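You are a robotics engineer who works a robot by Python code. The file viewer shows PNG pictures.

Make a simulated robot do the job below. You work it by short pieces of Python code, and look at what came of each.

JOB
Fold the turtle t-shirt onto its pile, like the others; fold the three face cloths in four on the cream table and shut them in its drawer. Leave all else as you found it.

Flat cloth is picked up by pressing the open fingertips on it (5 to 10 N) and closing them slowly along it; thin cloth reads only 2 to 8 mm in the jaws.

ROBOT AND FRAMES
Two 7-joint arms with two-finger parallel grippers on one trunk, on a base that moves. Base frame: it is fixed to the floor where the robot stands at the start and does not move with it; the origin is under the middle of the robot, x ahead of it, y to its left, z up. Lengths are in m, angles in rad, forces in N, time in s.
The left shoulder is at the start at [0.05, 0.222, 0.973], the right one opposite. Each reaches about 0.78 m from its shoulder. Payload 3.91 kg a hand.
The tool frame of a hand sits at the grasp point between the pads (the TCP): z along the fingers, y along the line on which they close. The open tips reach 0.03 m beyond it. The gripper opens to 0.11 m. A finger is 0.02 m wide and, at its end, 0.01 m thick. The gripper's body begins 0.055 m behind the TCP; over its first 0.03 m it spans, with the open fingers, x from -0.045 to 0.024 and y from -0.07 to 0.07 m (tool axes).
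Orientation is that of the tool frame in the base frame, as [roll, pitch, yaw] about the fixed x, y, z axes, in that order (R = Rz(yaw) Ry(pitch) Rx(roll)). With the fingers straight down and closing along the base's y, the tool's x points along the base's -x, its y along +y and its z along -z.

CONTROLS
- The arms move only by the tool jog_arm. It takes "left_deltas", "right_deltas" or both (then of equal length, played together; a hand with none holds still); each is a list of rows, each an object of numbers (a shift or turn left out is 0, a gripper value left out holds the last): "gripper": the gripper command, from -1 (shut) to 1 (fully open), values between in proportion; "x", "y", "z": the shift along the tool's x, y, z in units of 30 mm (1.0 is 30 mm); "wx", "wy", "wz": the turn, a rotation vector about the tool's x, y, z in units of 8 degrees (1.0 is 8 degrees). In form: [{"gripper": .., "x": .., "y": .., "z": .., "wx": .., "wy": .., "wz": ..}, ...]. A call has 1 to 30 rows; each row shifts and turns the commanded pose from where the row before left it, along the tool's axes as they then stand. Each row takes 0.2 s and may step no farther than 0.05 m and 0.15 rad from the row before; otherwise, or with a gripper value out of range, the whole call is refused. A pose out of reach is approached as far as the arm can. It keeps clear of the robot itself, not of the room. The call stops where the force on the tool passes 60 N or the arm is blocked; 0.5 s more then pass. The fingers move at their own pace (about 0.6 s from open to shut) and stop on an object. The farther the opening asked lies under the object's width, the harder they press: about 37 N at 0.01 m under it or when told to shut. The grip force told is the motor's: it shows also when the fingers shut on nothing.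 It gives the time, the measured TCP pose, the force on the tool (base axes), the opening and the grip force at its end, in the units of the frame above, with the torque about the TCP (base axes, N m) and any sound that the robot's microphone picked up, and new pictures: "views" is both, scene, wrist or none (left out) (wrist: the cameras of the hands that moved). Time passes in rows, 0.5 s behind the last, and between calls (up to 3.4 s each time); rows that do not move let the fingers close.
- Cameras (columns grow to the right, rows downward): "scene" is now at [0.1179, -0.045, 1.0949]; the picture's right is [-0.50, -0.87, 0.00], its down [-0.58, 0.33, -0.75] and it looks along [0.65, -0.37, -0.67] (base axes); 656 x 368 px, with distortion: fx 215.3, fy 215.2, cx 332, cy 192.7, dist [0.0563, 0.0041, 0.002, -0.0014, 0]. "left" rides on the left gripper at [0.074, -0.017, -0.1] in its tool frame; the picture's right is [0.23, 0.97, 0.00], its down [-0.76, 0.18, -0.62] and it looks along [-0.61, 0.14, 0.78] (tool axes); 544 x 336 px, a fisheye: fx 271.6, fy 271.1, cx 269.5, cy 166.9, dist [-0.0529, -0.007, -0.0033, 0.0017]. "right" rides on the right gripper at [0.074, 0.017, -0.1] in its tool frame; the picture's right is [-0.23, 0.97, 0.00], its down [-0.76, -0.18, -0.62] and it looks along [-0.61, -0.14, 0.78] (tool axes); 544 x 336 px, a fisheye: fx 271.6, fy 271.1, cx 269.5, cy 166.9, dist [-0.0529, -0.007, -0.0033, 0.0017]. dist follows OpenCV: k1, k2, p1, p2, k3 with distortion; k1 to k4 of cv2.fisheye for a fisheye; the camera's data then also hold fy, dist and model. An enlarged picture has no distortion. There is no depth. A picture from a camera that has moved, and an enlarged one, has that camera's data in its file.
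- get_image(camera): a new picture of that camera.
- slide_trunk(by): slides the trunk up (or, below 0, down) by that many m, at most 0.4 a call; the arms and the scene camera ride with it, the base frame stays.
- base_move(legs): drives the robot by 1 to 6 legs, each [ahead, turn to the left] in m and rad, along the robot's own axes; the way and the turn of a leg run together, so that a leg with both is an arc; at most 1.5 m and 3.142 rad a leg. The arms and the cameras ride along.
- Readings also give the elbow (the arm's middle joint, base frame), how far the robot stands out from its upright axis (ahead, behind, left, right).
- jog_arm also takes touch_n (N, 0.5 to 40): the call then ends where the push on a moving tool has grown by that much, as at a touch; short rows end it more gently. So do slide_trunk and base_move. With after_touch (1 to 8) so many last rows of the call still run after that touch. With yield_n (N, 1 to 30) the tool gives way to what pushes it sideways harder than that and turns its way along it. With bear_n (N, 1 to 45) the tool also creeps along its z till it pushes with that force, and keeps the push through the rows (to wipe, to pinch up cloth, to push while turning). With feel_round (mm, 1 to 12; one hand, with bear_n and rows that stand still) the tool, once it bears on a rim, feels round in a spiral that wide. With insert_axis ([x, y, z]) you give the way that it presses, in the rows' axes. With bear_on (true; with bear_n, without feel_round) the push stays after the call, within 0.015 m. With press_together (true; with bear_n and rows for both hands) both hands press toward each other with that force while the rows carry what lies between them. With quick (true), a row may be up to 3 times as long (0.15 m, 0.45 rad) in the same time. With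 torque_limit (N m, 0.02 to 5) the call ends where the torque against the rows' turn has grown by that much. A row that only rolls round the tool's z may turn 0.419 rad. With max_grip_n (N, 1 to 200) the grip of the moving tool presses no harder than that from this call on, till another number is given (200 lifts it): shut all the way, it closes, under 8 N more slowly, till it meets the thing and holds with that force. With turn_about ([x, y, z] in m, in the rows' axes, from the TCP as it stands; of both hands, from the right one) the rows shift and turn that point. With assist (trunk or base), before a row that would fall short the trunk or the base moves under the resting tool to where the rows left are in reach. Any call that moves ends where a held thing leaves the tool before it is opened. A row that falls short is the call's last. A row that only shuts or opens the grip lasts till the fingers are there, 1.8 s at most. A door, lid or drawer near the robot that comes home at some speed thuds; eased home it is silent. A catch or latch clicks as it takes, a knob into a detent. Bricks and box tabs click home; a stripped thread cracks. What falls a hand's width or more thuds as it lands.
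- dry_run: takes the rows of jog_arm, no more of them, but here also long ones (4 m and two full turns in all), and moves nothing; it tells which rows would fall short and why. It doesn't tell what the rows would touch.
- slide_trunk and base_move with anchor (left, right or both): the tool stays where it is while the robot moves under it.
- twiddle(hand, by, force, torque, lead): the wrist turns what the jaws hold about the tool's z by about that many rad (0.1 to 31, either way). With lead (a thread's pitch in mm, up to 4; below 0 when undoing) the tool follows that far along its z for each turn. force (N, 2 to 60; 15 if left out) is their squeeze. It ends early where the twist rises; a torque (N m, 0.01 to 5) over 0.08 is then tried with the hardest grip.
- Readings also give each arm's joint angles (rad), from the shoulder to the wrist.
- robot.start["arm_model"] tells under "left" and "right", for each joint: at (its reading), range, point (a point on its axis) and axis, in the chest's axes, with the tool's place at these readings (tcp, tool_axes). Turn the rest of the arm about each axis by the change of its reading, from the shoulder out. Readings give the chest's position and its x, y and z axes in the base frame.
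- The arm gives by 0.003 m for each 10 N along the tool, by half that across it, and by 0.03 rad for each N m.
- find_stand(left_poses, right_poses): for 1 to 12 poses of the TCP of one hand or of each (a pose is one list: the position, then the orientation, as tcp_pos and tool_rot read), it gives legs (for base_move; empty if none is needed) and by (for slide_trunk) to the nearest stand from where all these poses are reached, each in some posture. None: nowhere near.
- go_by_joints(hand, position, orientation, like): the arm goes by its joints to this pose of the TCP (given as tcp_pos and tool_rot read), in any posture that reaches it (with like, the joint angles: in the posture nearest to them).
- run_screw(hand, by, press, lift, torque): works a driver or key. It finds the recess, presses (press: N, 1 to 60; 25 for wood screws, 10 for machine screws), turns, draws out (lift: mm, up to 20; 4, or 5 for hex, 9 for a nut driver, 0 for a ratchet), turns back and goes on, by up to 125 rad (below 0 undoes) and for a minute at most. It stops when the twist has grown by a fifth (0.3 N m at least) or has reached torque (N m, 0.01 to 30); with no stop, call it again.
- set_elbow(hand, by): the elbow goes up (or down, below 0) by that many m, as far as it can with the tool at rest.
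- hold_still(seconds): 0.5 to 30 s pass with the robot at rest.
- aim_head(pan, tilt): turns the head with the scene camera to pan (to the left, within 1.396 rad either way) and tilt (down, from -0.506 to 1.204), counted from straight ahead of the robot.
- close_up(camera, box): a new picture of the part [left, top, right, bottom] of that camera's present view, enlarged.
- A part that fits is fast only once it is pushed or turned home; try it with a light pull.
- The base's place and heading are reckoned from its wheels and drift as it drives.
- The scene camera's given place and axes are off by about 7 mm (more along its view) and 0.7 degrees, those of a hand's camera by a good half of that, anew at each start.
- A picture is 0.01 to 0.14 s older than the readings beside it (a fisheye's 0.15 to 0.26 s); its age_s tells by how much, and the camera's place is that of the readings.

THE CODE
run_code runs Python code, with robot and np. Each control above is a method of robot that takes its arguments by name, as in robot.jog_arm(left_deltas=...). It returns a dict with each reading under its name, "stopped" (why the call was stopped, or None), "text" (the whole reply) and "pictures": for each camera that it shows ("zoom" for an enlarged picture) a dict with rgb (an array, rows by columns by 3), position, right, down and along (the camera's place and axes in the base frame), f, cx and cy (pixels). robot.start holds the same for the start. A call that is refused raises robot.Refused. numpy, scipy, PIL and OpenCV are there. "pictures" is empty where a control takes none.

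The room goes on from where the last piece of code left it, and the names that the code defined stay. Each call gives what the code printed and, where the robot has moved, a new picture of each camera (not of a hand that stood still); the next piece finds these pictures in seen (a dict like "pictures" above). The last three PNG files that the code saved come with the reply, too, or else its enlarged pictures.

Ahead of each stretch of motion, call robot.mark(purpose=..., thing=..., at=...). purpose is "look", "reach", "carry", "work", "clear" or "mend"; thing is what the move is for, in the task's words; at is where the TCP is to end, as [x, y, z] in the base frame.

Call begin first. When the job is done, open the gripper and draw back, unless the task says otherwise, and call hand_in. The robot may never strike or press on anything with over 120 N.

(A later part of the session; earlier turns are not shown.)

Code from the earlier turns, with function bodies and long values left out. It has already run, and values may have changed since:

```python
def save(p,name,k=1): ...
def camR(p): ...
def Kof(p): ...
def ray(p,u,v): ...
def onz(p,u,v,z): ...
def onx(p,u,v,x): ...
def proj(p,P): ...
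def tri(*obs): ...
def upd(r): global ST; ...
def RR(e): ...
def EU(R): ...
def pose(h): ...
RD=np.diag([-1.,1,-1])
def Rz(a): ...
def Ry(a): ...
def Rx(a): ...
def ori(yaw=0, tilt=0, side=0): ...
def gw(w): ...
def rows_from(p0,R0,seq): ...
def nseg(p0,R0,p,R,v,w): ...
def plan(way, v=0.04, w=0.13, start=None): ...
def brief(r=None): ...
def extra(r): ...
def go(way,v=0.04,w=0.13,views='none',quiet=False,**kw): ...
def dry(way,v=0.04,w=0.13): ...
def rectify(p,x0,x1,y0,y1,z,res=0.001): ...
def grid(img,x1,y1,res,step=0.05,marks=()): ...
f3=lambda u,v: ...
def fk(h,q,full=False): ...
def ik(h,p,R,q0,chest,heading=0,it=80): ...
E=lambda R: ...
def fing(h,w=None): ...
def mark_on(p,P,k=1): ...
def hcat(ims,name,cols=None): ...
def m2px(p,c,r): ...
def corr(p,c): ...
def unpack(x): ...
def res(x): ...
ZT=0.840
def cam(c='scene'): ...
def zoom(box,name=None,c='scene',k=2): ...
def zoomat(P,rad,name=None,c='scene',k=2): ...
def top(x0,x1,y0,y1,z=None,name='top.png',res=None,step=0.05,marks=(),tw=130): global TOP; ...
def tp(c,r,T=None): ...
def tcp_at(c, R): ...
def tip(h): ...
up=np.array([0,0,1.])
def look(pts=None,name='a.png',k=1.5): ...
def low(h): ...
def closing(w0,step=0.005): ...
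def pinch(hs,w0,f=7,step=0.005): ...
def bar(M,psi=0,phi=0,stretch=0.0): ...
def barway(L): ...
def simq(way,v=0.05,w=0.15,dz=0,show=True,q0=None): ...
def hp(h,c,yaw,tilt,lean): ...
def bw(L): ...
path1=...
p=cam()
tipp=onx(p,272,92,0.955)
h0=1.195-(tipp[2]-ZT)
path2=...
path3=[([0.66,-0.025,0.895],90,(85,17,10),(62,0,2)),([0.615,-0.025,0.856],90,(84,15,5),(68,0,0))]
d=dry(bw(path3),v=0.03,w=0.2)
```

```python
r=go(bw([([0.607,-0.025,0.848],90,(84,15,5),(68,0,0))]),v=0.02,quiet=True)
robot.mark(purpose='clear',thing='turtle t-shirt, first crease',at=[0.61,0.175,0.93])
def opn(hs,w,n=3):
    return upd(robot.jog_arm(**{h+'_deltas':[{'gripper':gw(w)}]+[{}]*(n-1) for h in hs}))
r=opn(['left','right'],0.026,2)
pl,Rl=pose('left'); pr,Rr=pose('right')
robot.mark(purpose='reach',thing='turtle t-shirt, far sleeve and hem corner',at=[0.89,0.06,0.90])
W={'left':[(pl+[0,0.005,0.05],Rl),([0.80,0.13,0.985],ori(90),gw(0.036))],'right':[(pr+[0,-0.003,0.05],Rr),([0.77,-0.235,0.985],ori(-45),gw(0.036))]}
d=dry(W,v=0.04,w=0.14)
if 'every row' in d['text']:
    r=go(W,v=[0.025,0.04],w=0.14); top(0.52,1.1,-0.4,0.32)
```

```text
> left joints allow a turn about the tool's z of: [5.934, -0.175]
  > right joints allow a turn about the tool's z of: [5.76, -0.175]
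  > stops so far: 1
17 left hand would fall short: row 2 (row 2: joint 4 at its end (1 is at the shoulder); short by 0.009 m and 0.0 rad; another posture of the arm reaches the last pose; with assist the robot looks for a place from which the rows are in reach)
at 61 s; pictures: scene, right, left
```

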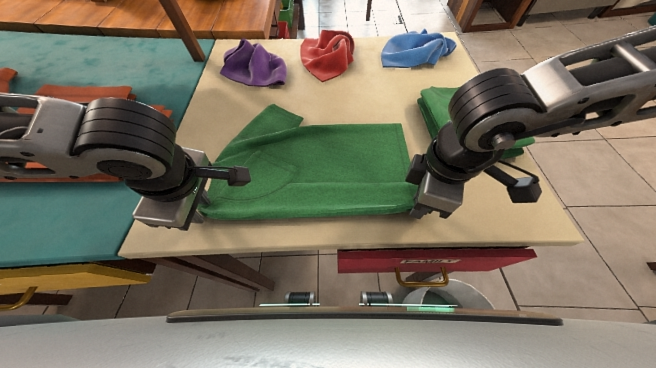

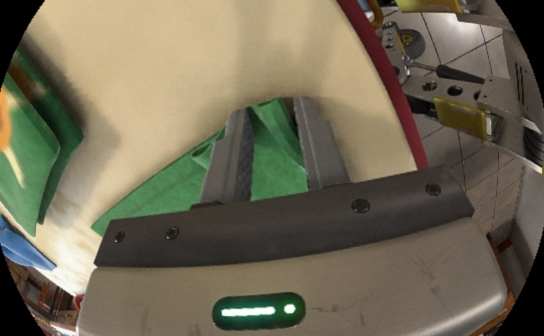

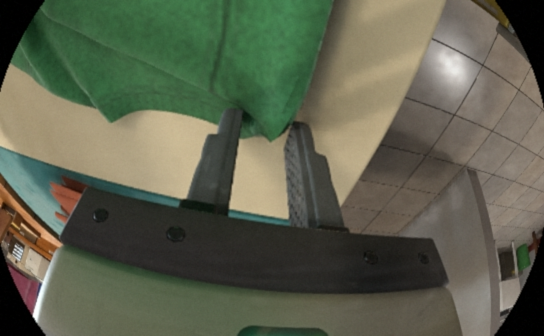

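```python
W={'left':[(pl+[0.006,0.008,0.05],ori(85,5,0)),([0.80,0.13,0.985],ori(90),gw(0.036))],'right':[(pr+[0,-0.003,0.05],Rr),([0.77,-0.235,0.985],ori(-45),gw(0.036))]}
d=dry(W,v=0.04,w=0.14)
if 'every row' in d['text']:
    r=go(W,v=[0.025,0.04],w=0.14); top(0.52,1.1,-0.4,0.32)
```

```text
17 every row is in reach
  > left joints allow a turn about the tool's z of: [5.411, -0.524]
  > right joints allow a turn about the tool's z of: [4.538, -1.571]
  > stops so far: 1
t=65.0 stop=None base=[0.3168, -0.0736, -0.01] trunk=[0.3163, -0.0724, 1.1332]
 left p=[0.7998, 0.1302, 0.9855] rot=[-3.14, -0.002, -1.572] F=[0.5, 1.9, 0.2] w=0.0359 gf=0.1 elbow=[0.599, 0.337, 1.166]
 right p=[0.7709, -0.2357, 0.9847] rot=[-3.142, 0.0, 2.354] F=[-0.7, -0.2, -1.1] w=0.0354 gf=0.1 elbow=[0.597, -0.463, 1.2119]
top: x=1.1000-row*0.000580, y=0.3200-col*0.000580
at 65 s; pictures: scene, right, left, top.png
```

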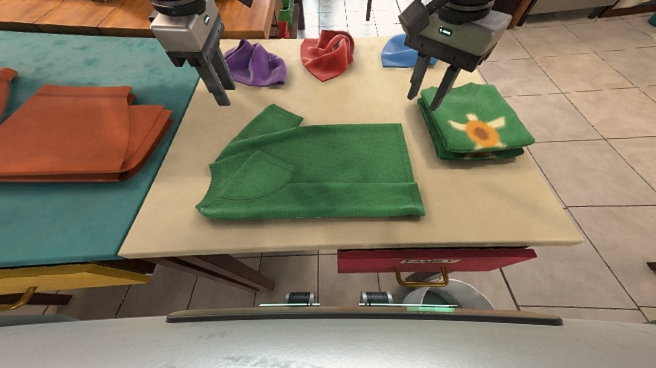

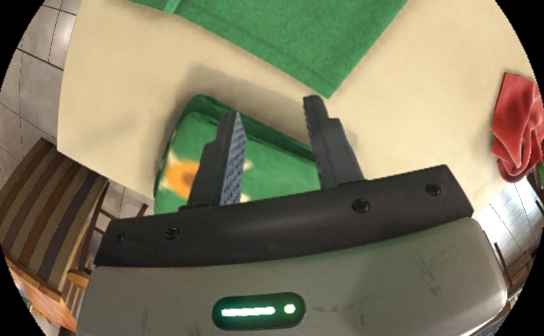

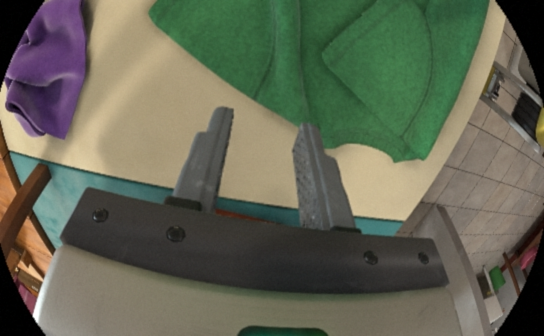

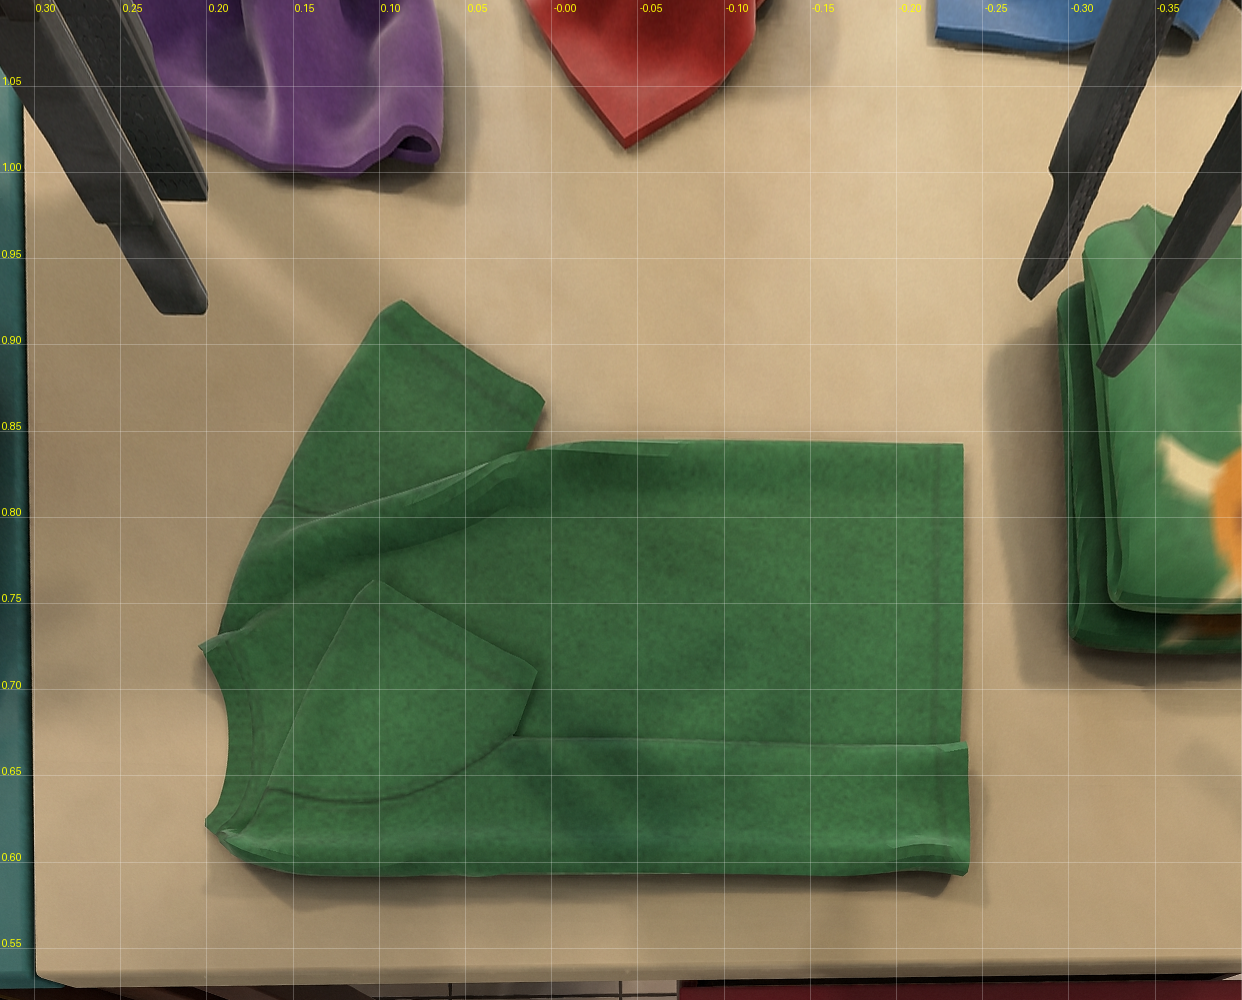

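```python
def oriW(yaw,lx=0,ly=0):
    # fingers lean toward world +x by lx and toward world +y by ly
    return Rx(ly)@Ry(-lx)@Rz(yaw)@RD
def at(c,R,g=None): return (np.array(c,float)-R[:,2]*0.03,R,g)
cl=np.array([0.893,0.072,ZT]); cr=np.array([0.823,-0.224,ZT])
def foldway(xf=0.768):
    W={'left':[],'right':[]}
    for th in (20,45,70,95,120,145,165,178):
        t=np.radians(th); s=th/180
        W['left'].append(at([xf+(0.125-0.005*s)*np.cos(t),0.072+0.010*min(1,2*s),ZT+0.003+0.112*np.sin(t)+0.010*s],oriW(90-10*s,20*s)))
        W['right'].append(at([xf+(0.055-0.019*s)*np.cos(t),-0.224,ZT+0.003+0.043*np.sin(t)+0.008*s],oriW(-90,25*s)))
    return W
A={'left':[at(cl+0.03*up,oriW(90),gw(0.03)),at(cl+0.004*up,oriW(90))],'right':[at(cr+0.03*up,oriW(-90),gw(0.03)),at(cr+0.004*up,oriW(-90))]}
F=foldway()
d=dry({h:A[h]+F[h] for h in A},v=0.06,w=0.2)
if 'every row' in d['text']:
    r=go(A,v=[0.035,0.015]); look({'left':[cl],'right':[cr]})
```

```text
13 every row is in reach
  > left joints allow a turn about the tool's z of: [5.236, -0.698]
  > right joints allow a turn about the tool's z of: [3.84, -2.269]
  > stops so far: 1
t=67.2 stop=None base=[0.3168, -0.0736, -0.01] trunk=[0.3161, -0.0724, 1.1325]
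 left p=[0.8934, 0.0719, 0.8737] rot=[-3.14, -0.002, -1.572] F=[1.0, 1.2, 2.1] w=0.0300 gf=0.0 elbow=[0.6561, 0.229, 1.112]
 right p=[0.8222, -0.2244, 0.8739] rot=[-3.135, 0.0, 1.573] F=[-3.0, 0.0, 0.6] w=0.0305 gf=0.1 elbow=[0.633, -0.418, 1.162]
at 67 s; pictures: scene, right, left, a.png
```

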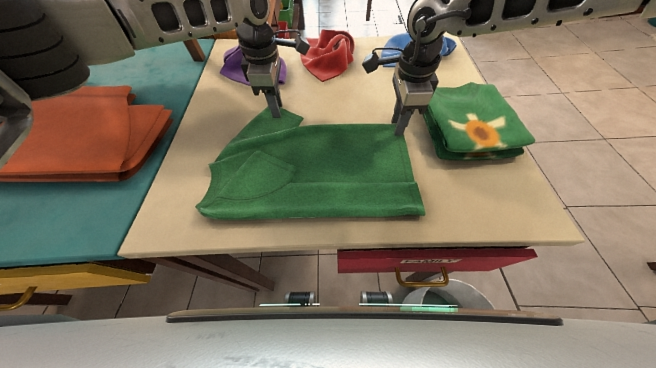

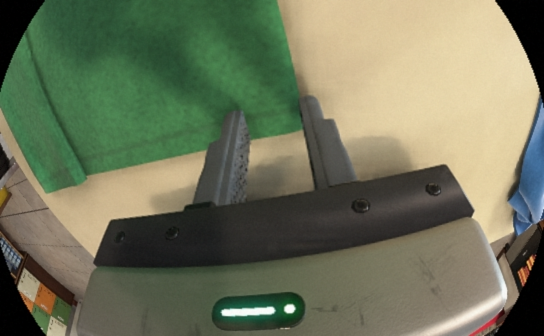

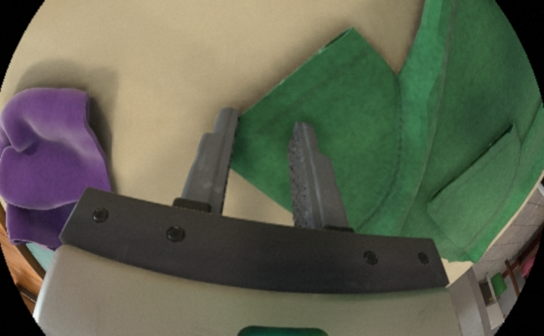

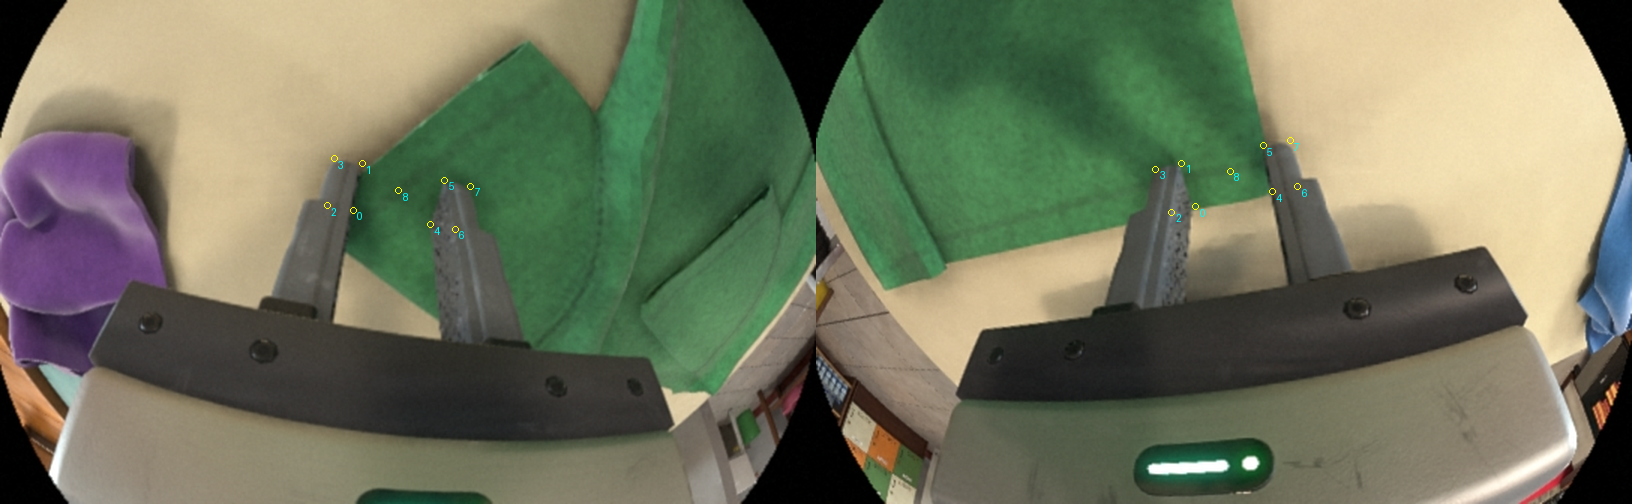

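```python
r=pinch(['left','right'],0.03)
z1=zoom([200,60,350,153],c='left'); z2=zoom([200,50,350,143],c='right')
hcat([mark_on(z1,[[0,0,0]],1.2),mark_on(z2,[[0,0,0]],1.2)],'a.png')
```

```text
> left joints allow a turn about the tool's z of: [5.236, -0.698]
  > right joints allow a turn about the tool's z of: [3.84, -2.269]
  > stops so far: 1
t=69.9 stop=None base=[0.3168, -0.0736, -0.01] trunk=[0.3154, -0.0724, 1.1325]
 left p=[0.8935, 0.0723, 0.8724] rot=[-3.136, 0.002, -1.571] F=[0.3, 0.8, 7.3] w=0.0019 gf=37.4 elbow=[0.656, 0.229, 1.111]
 right p=[0.8222, -0.2238, 0.8713] rot=[3.142, 0.002, 1.573] F=[-4.2, -0.4, 6.5] w=0.0030 gf=36.9 elbow=[0.634, -0.417, 1.16]
left low [0.8937 0.0723 0.8424]
right low [ 0.8222 -0.2238  0.8413]
at 70 s; pictures: scene, right, left, a.png
```

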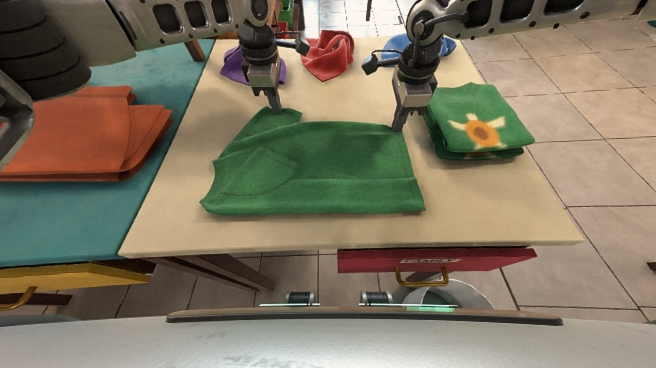

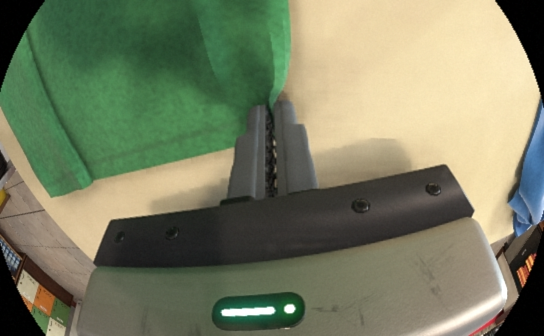

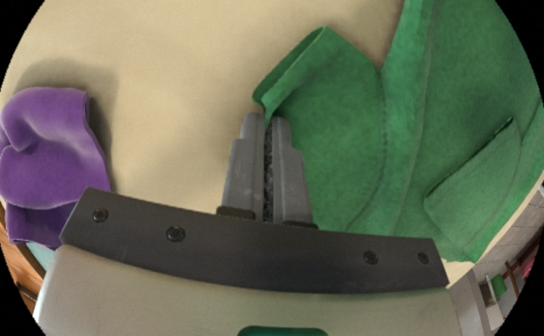

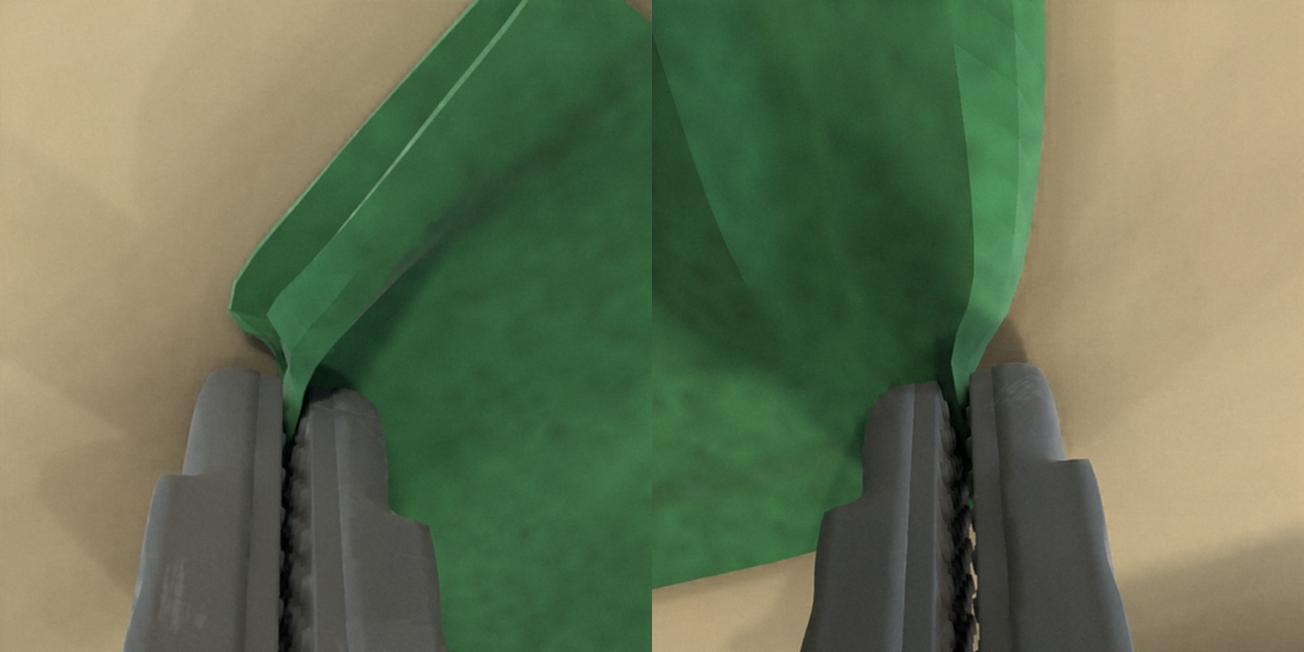

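```python
p=cam(); c1=onz(p,310,214,ZT+0.006); print(c1,onz(p,410,211,ZT+0.006))
xf=c1[0]+0.176; print(xf)
def foldway(xf,ths):
    W={'left':[],'right':[]}
    rl=0.8935-xf; rr=0.822-xf
    for th in ths:
        t=np.radians(th); s=th/180
        W['left'].append(at([xf+(rl+0.008*s)*np.cos(t),0.072+0.010*min(1,2*s),ZT+0.003+(rl+0.004)*np.sin(t)+0.010*s],oriW(90-10*s,20*s)))
        W['right'].append(at([xf+(rr-0.004*s)*np.cos(t),-0.224,ZT+0.003+rr*np.sin(t)+0.009*s],oriW(-90,25*s)))
    return W
robot.mark(purpose='work',thing='turtle t-shirt: second side fold',at=[0.65,0.08,0.88])
r=go(foldway(xf,(12,24,36,48,60,72,84,96,108,120,132,144,156)),v=0.03)
top(0.52,1.0,-0.33,0.29)
```

```text
[ 0.5985 -0.0225  0.846 ] [ 0.6012 -0.2134  0.846 ]
0.7744735261535385
  > left joints allow a turn about the tool's z of: [6.109, 0.0]
  > right joints allow a turn about the tool's z of: [3.142, -3.142]
  > stops so far: 1
t=73.0 stop=None base=[0.3168, -0.0735, -0.01] trunk=[0.3164, -0.0725, 1.1337]
 left p=[0.6506, 0.0824, 0.9296] rot=[-2.848, 0.042, -1.716] F=[0.7, 1.9, 1.2] w=0.0019 gf=37.0 elbow=[0.571, 0.369, 1.142]
 right p=[0.723, -0.2242, 0.8937] rot=[2.768, -0.002, 1.567] F=[-1.5, 1.3, 1.7] w=0.0027 gf=37.1 elbow=[0.592, -0.477, 1.196]
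top: x=1.0000-row*0.000480, y=0.2900-col*0.000480
at 73 s; pictures: scene, right, left, top.png
```

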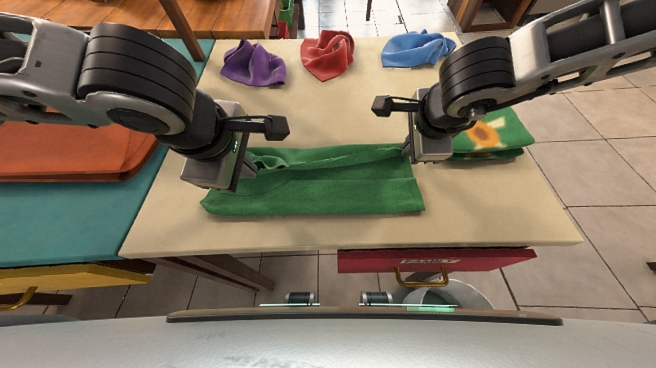

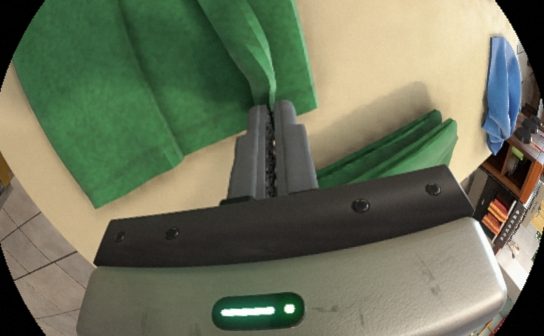

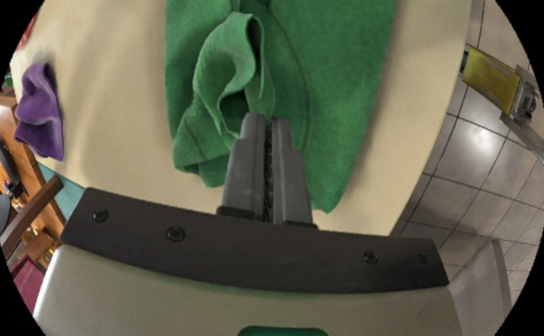

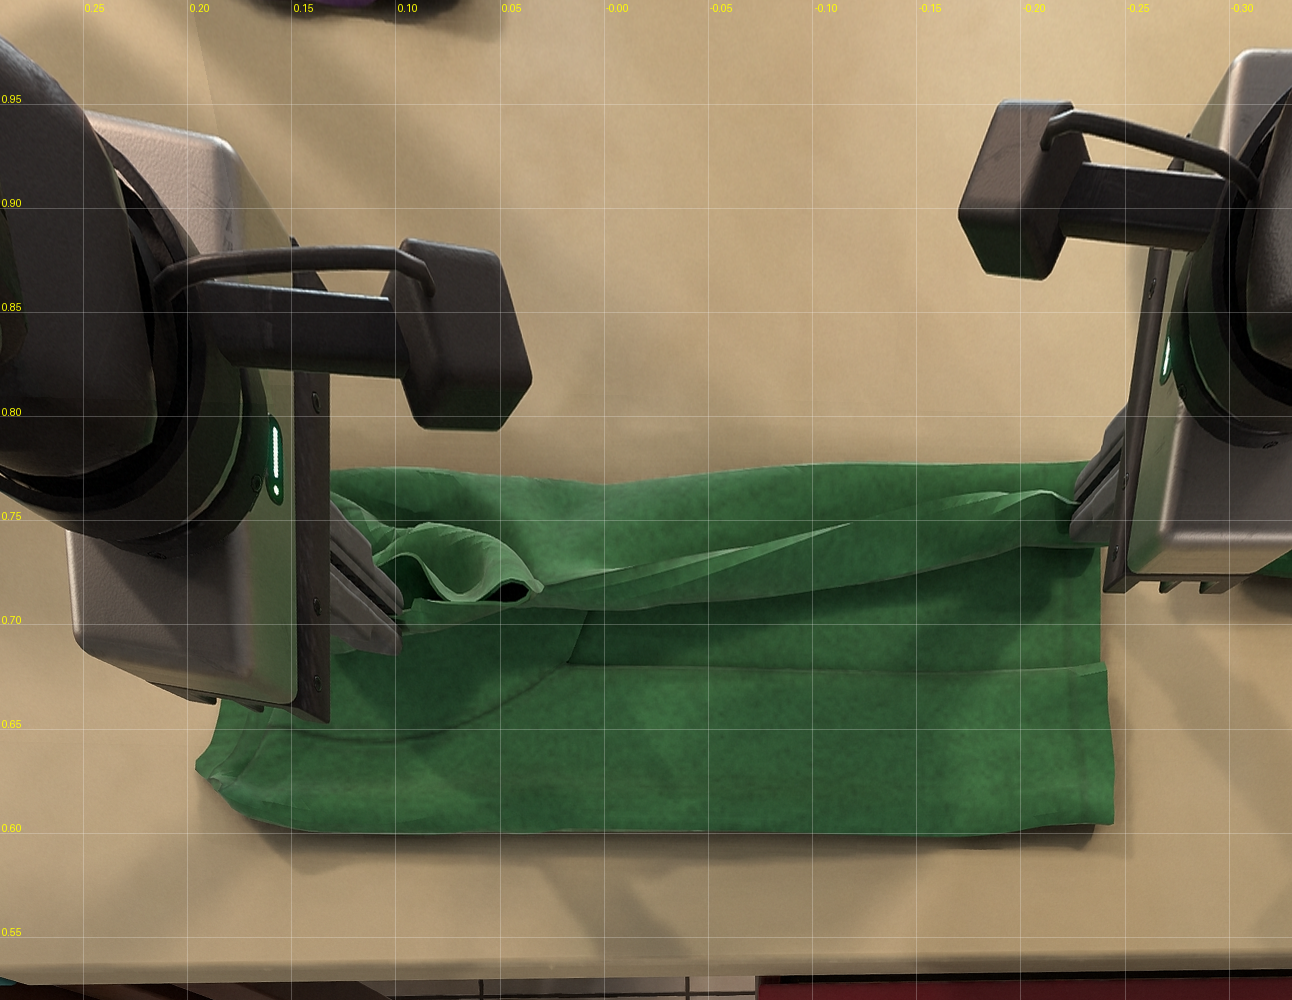

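```python
W={'left':[at([0.652,0.086,0.877],oriW(81,19)),at([0.648,0.088,0.857],oriW(80,20))],'right':[at([0.731,-0.225,0.858],oriW(-90,24)),at([0.731,-0.226,0.852],oriW(-90,25))]}
r=go(W,v=0.02)
z1=zoom([150,0,400,154],c='left'); z2=zoom([150,0,400,154],c='right')
hcat([mark_on(z1,[[0,0,0]],1.2),mark_on(z2,[[0,0,0]],1.2)],'a.png')
top(0.52,1.0,-0.33,0.29)
```

```text
> left joints allow a turn about the tool's z of: [6.283, 0.0]
  > right joints allow a turn about the tool's z of: [3.84, -3.316]
  > stops so far: 1
t=74.5 stop=None base=[0.3168, -0.0735, -0.01] trunk=[0.3163, -0.0723, 1.1337]
 left p=[0.6379, 0.0878, 0.8851] rot=[-2.796, 0.059, -1.735] F=[0.6, 1.5, 2.2] w=0.0019 gf=36.9 elbow=[0.56, 0.375, 1.091]
 right p=[0.7184, -0.2262, 0.88] rot=[2.704, -0.002, 1.569] F=[-2.1, 1.4, 2.7] w=0.0027 gf=36.7 elbow=[0.593, -0.479, 1.185]
top: x=1.0000-row*0.000480, y=0.2900-col*0.000480
at 74 s; pictures: scene, right, left, a.png, top.png
```

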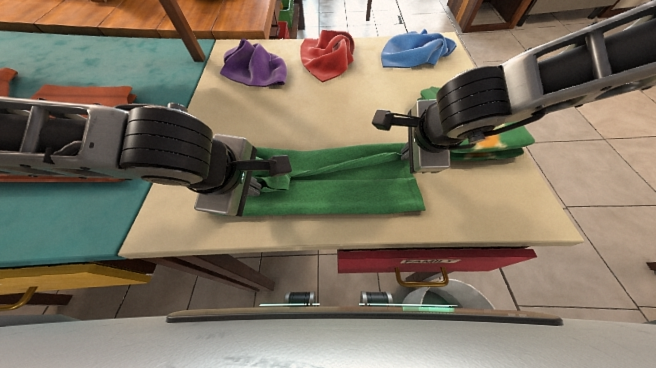

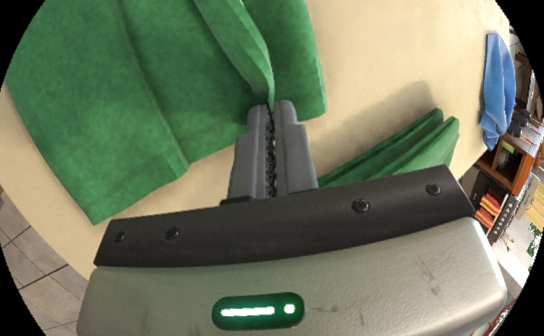

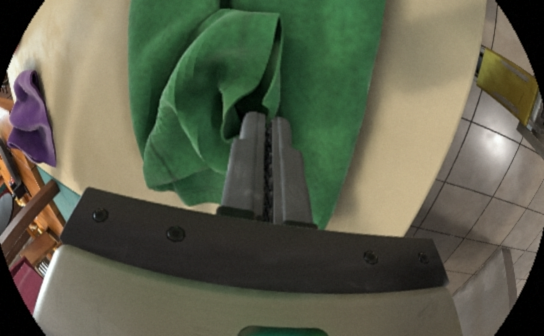

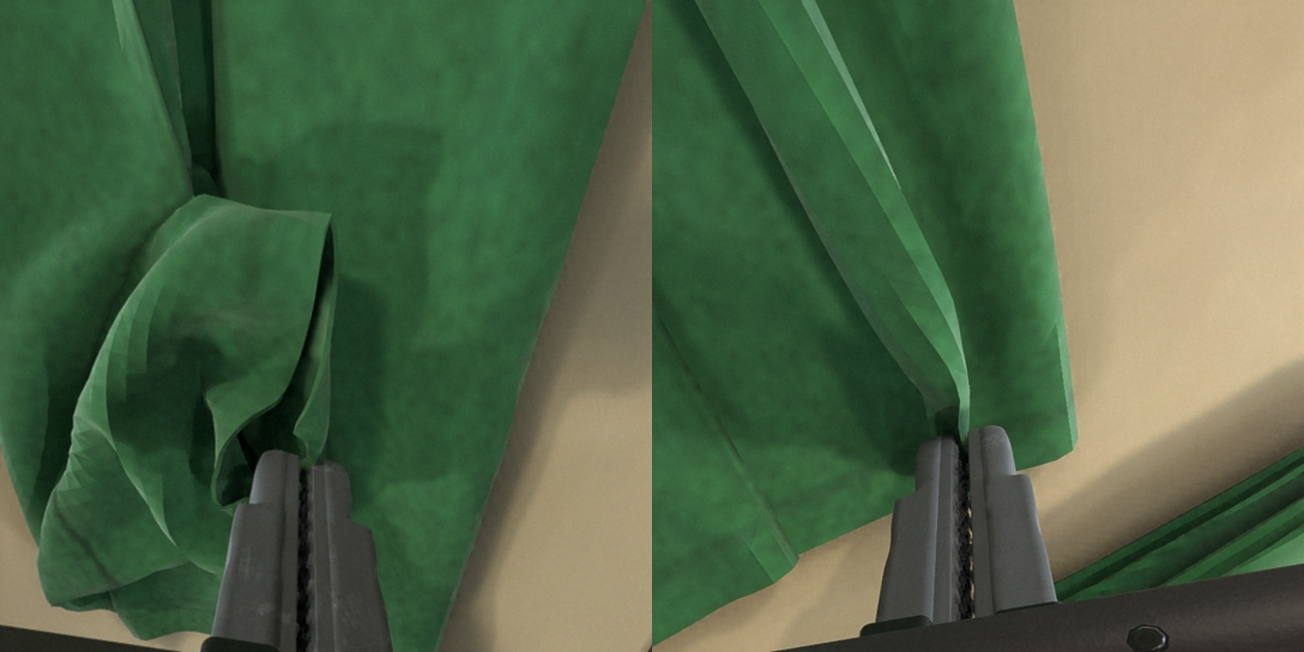

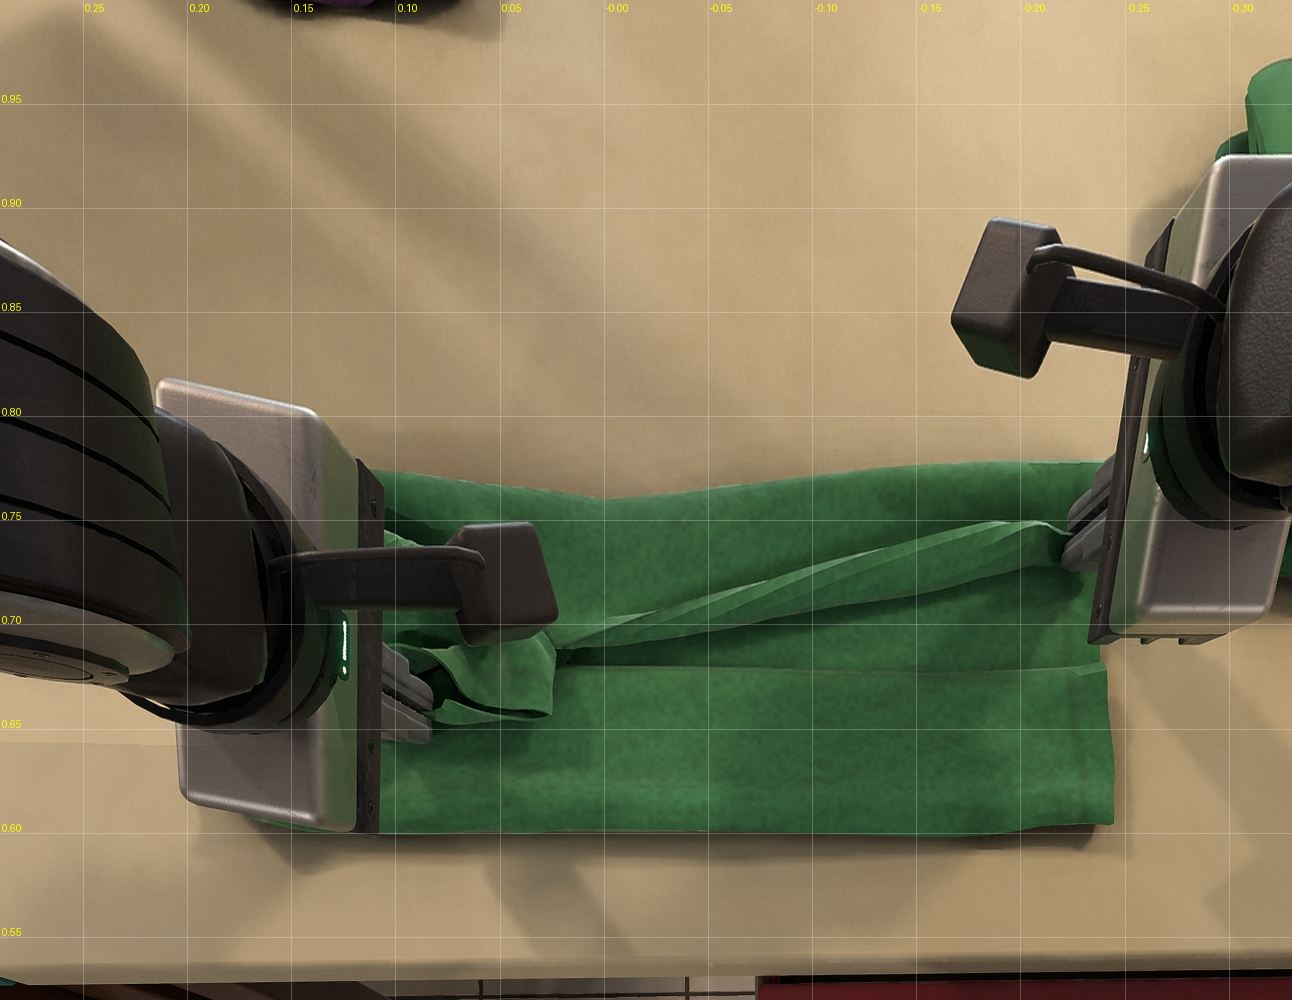

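```python
r=go({'left':[at([0.646,0.090,0.857],oriW(80,20))],'right':[at([0.724,-0.227,0.852],oriW(-90,25))]},v=0.02,quiet=True)
robot.mark(purpose='clear',thing='turtle t-shirt, second flap',at=[0.70,-0.27,0.98])
r=opn(['left','right'],0.022,2)
W={'left':[at([0.630,0.092,0.868],oriW(78,10)),at([0.63,0.10,0.90],oriW(70,0)),at([0.68,0.21,0.97],oriW(40,0))],
   'right':[at([0.705,-0.227,0.860],oriW(-90,20)),at([0.695,-0.23,0.89],oriW(-85,10)),at([0.68,-0.30,0.96],oriW(-55,0))]}
d=dry(W)
if 'every row' in d['text']:
    r=go(W,v=[0.012,0.02,0.04]); top(0.52,1.0,-0.33,0.29)
```

```text
> left joints allow a turn about the tool's z of: [6.283, 0.0]
  > right joints allow a turn about the tool's z of: [3.84, -3.316]
  > stops so far: 1
9 every row is in reach
  > left joints allow a turn about the tool's z of: [4.538, -1.396]
  > right joints allow a turn about the tool's z of: [4.189, -1.745]
  > stops so far: 1
t=78.3 stop=None base=[0.3168, -0.0736, -0.01] trunk=[0.3164, -0.0724, 1.1348]
 left p=[0.6799, 0.2109, 1.0] rot=[-3.142, 0.0, -2.443] F=[0.5, 1.3, 1.0] w=0.0219 gf=0.1 elbow=[0.489, 0.422, 1.142]
 right p=[0.6801, -0.2993, 0.9903] rot=[3.14, 0.0, 2.185] F=[-1.4, 2.0, 0.1] w=0.0216 gf=0.1 elbow=[0.518, -0.535, 1.221]
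top: x=1.0000-row*0.000480, y=0.2900-col*0.000480
at 78 s; pictures: scene, right, left, top.png
```

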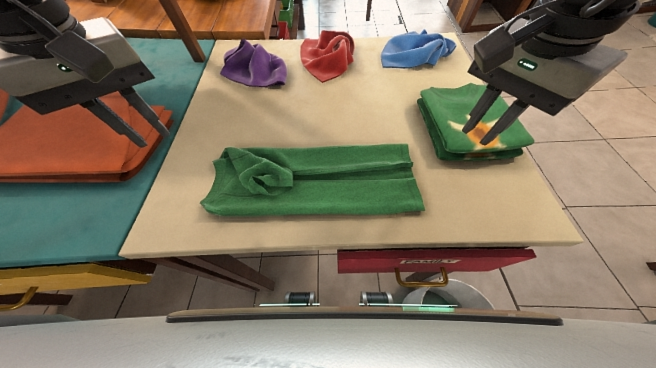

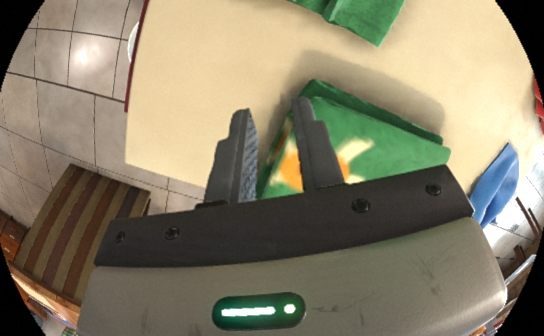

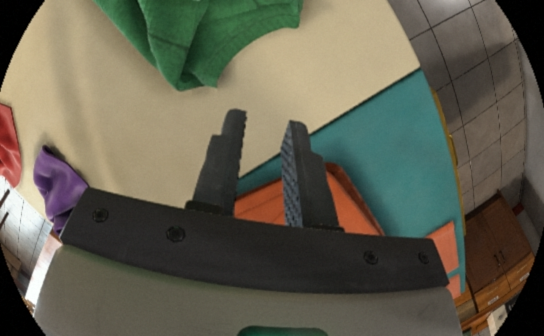

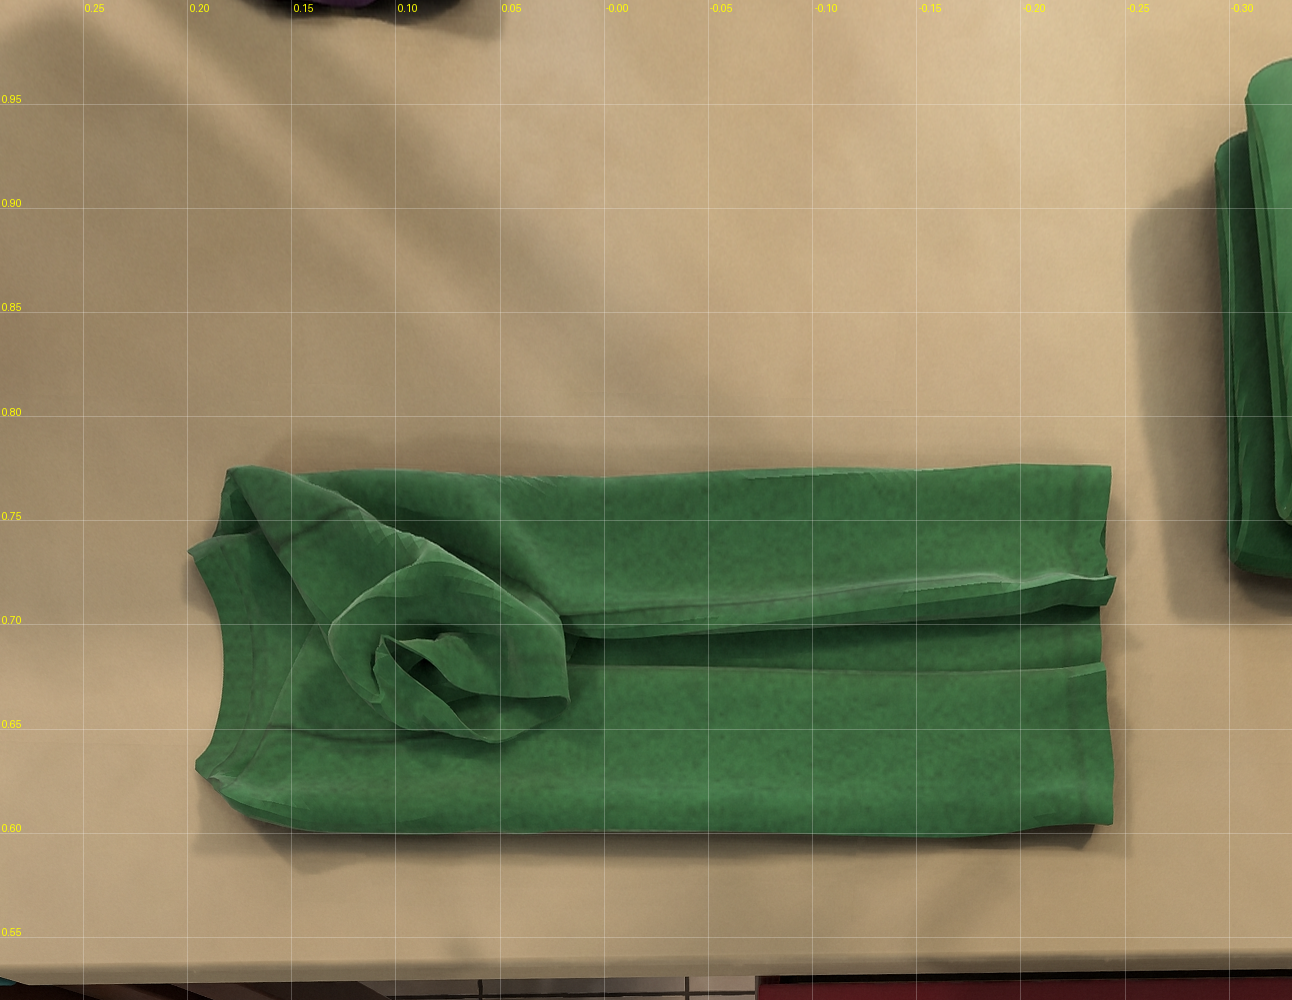

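```python
za=zoomat([0.69,0.09,0.85],0.07,'a.png'); zb=zoomat([0.71,-0.17,0.85],0.07,'b.png')
zc=zoom([60,0,330,120],'c.png',c='left')
```

```text
at 78 s; pictures: a.png, b.png, c.png
```

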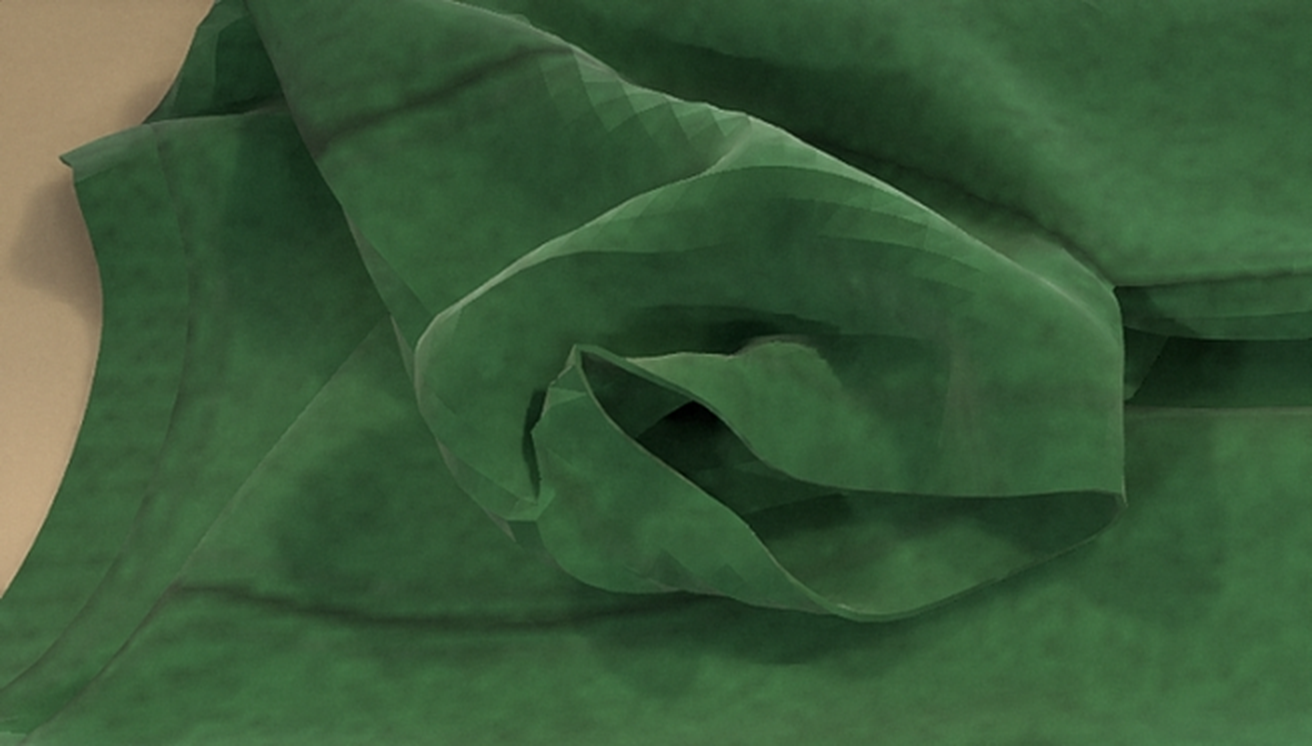

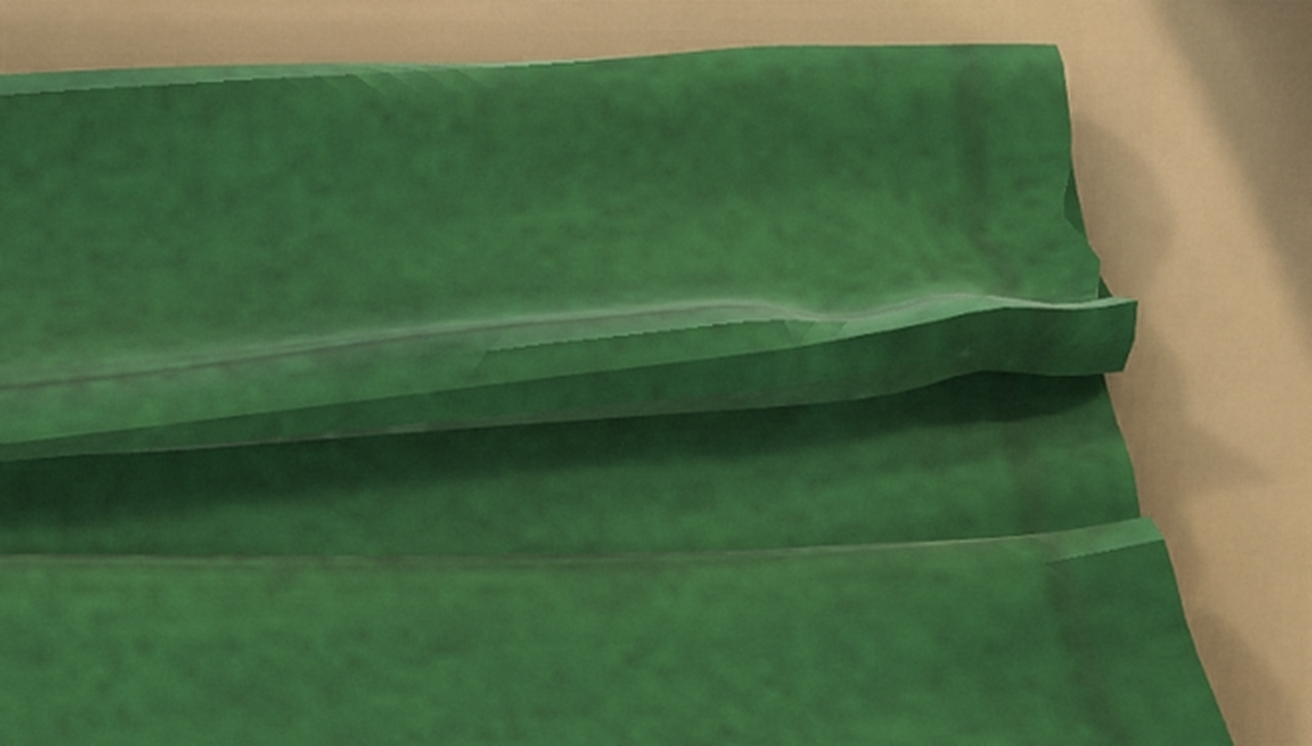

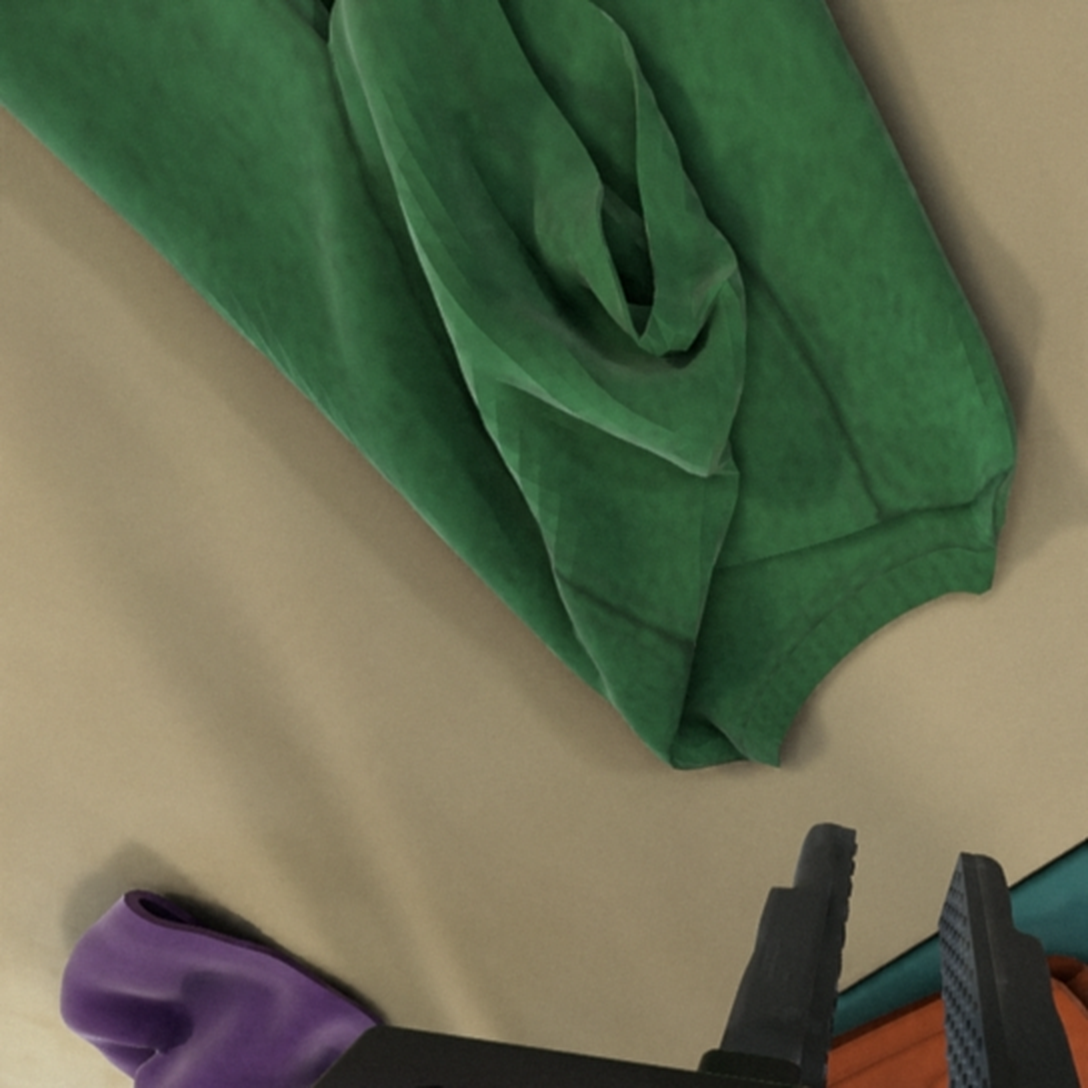

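```python
f2=lambda u,v:(u/2-.25,v/2-.25)
for nm,a,b in[('tip',(581,348),(645,345)),('ridge',(420,350),(712,473)),('seam',(538,502),(738,278)),('pucker',(750,118),(480,378)),('lip',(860,618),(620,25)),('neck',(62,158),(780,765)),('1st sleeve',(178,586),(880,520))]:
    print(nm,tri((za,*f2(*a)),(zc,*f2(*b))))
```

```text
tip (array([0.675 , 0.0945, 0.8693]), [0.0012, 0.0012])
ridge (array([0.6818, 0.1223, 0.8615]), [0.0002, 0.0002])
seam (array([0.6488, 0.0986, 0.8661]), [0.0029, 0.0029])
pucker (array([0.7136, 0.0739, 0.8736]), [0.0019, 0.0019])
lip (array([0.64  , 0.0531, 0.8497]), [0.0003, 0.0003])
neck (array([0.7348, 0.2001, 0.8431]), [0.0006, 0.0006])
1st sleeve (array([0.6517, 0.1607, 0.8429]), [0.0006, 0.0006])
at 78 s; pictures: none, as the robot has not moved
```

```python
robot.mark(purpose='mend',thing='turtle t-shirt: rumpled sleeve',at=[0.669,0.092,0.886])
Rf=oriW(76)
W={'left':[at([0.669,0.10,0.90],Rf,gw(0.028)),at([0.668,0.092,0.857],Rf)]}
d=dry(W)
if 'every row' in d['text']:
    r=go(W,v=[0.035,0.018]); z1=zoom([170,30,380,160],'a.png',c='left',k=1.5)
```

```text
7 every row is in reach
  > left joints allow a turn about the tool's z of: [5.585, -0.349]
  > stops so far: 1
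t=80.3 stop=None base=[0.3168, -0.0736, -0.01] trunk=[0.3164, -0.0725, 1.1336]
 left p=[0.6681, 0.0911, 0.8866] rot=[3.136, 0.002, -1.815] F=[0.4, 1.2, 2.1] w=0.0281 gf=0.0 elbow=[0.576, 0.363, 1.103]
 right p=[0.6801, -0.2992, 0.9902] rot=[3.142, 0.0, 2.183] F=[-2.1, 3.0, -0.1] w=0.0216 gf=0.1 elbow=[0.518, -0.535, 1.221]
at 80 s; pictures: scene, left, a.png
```

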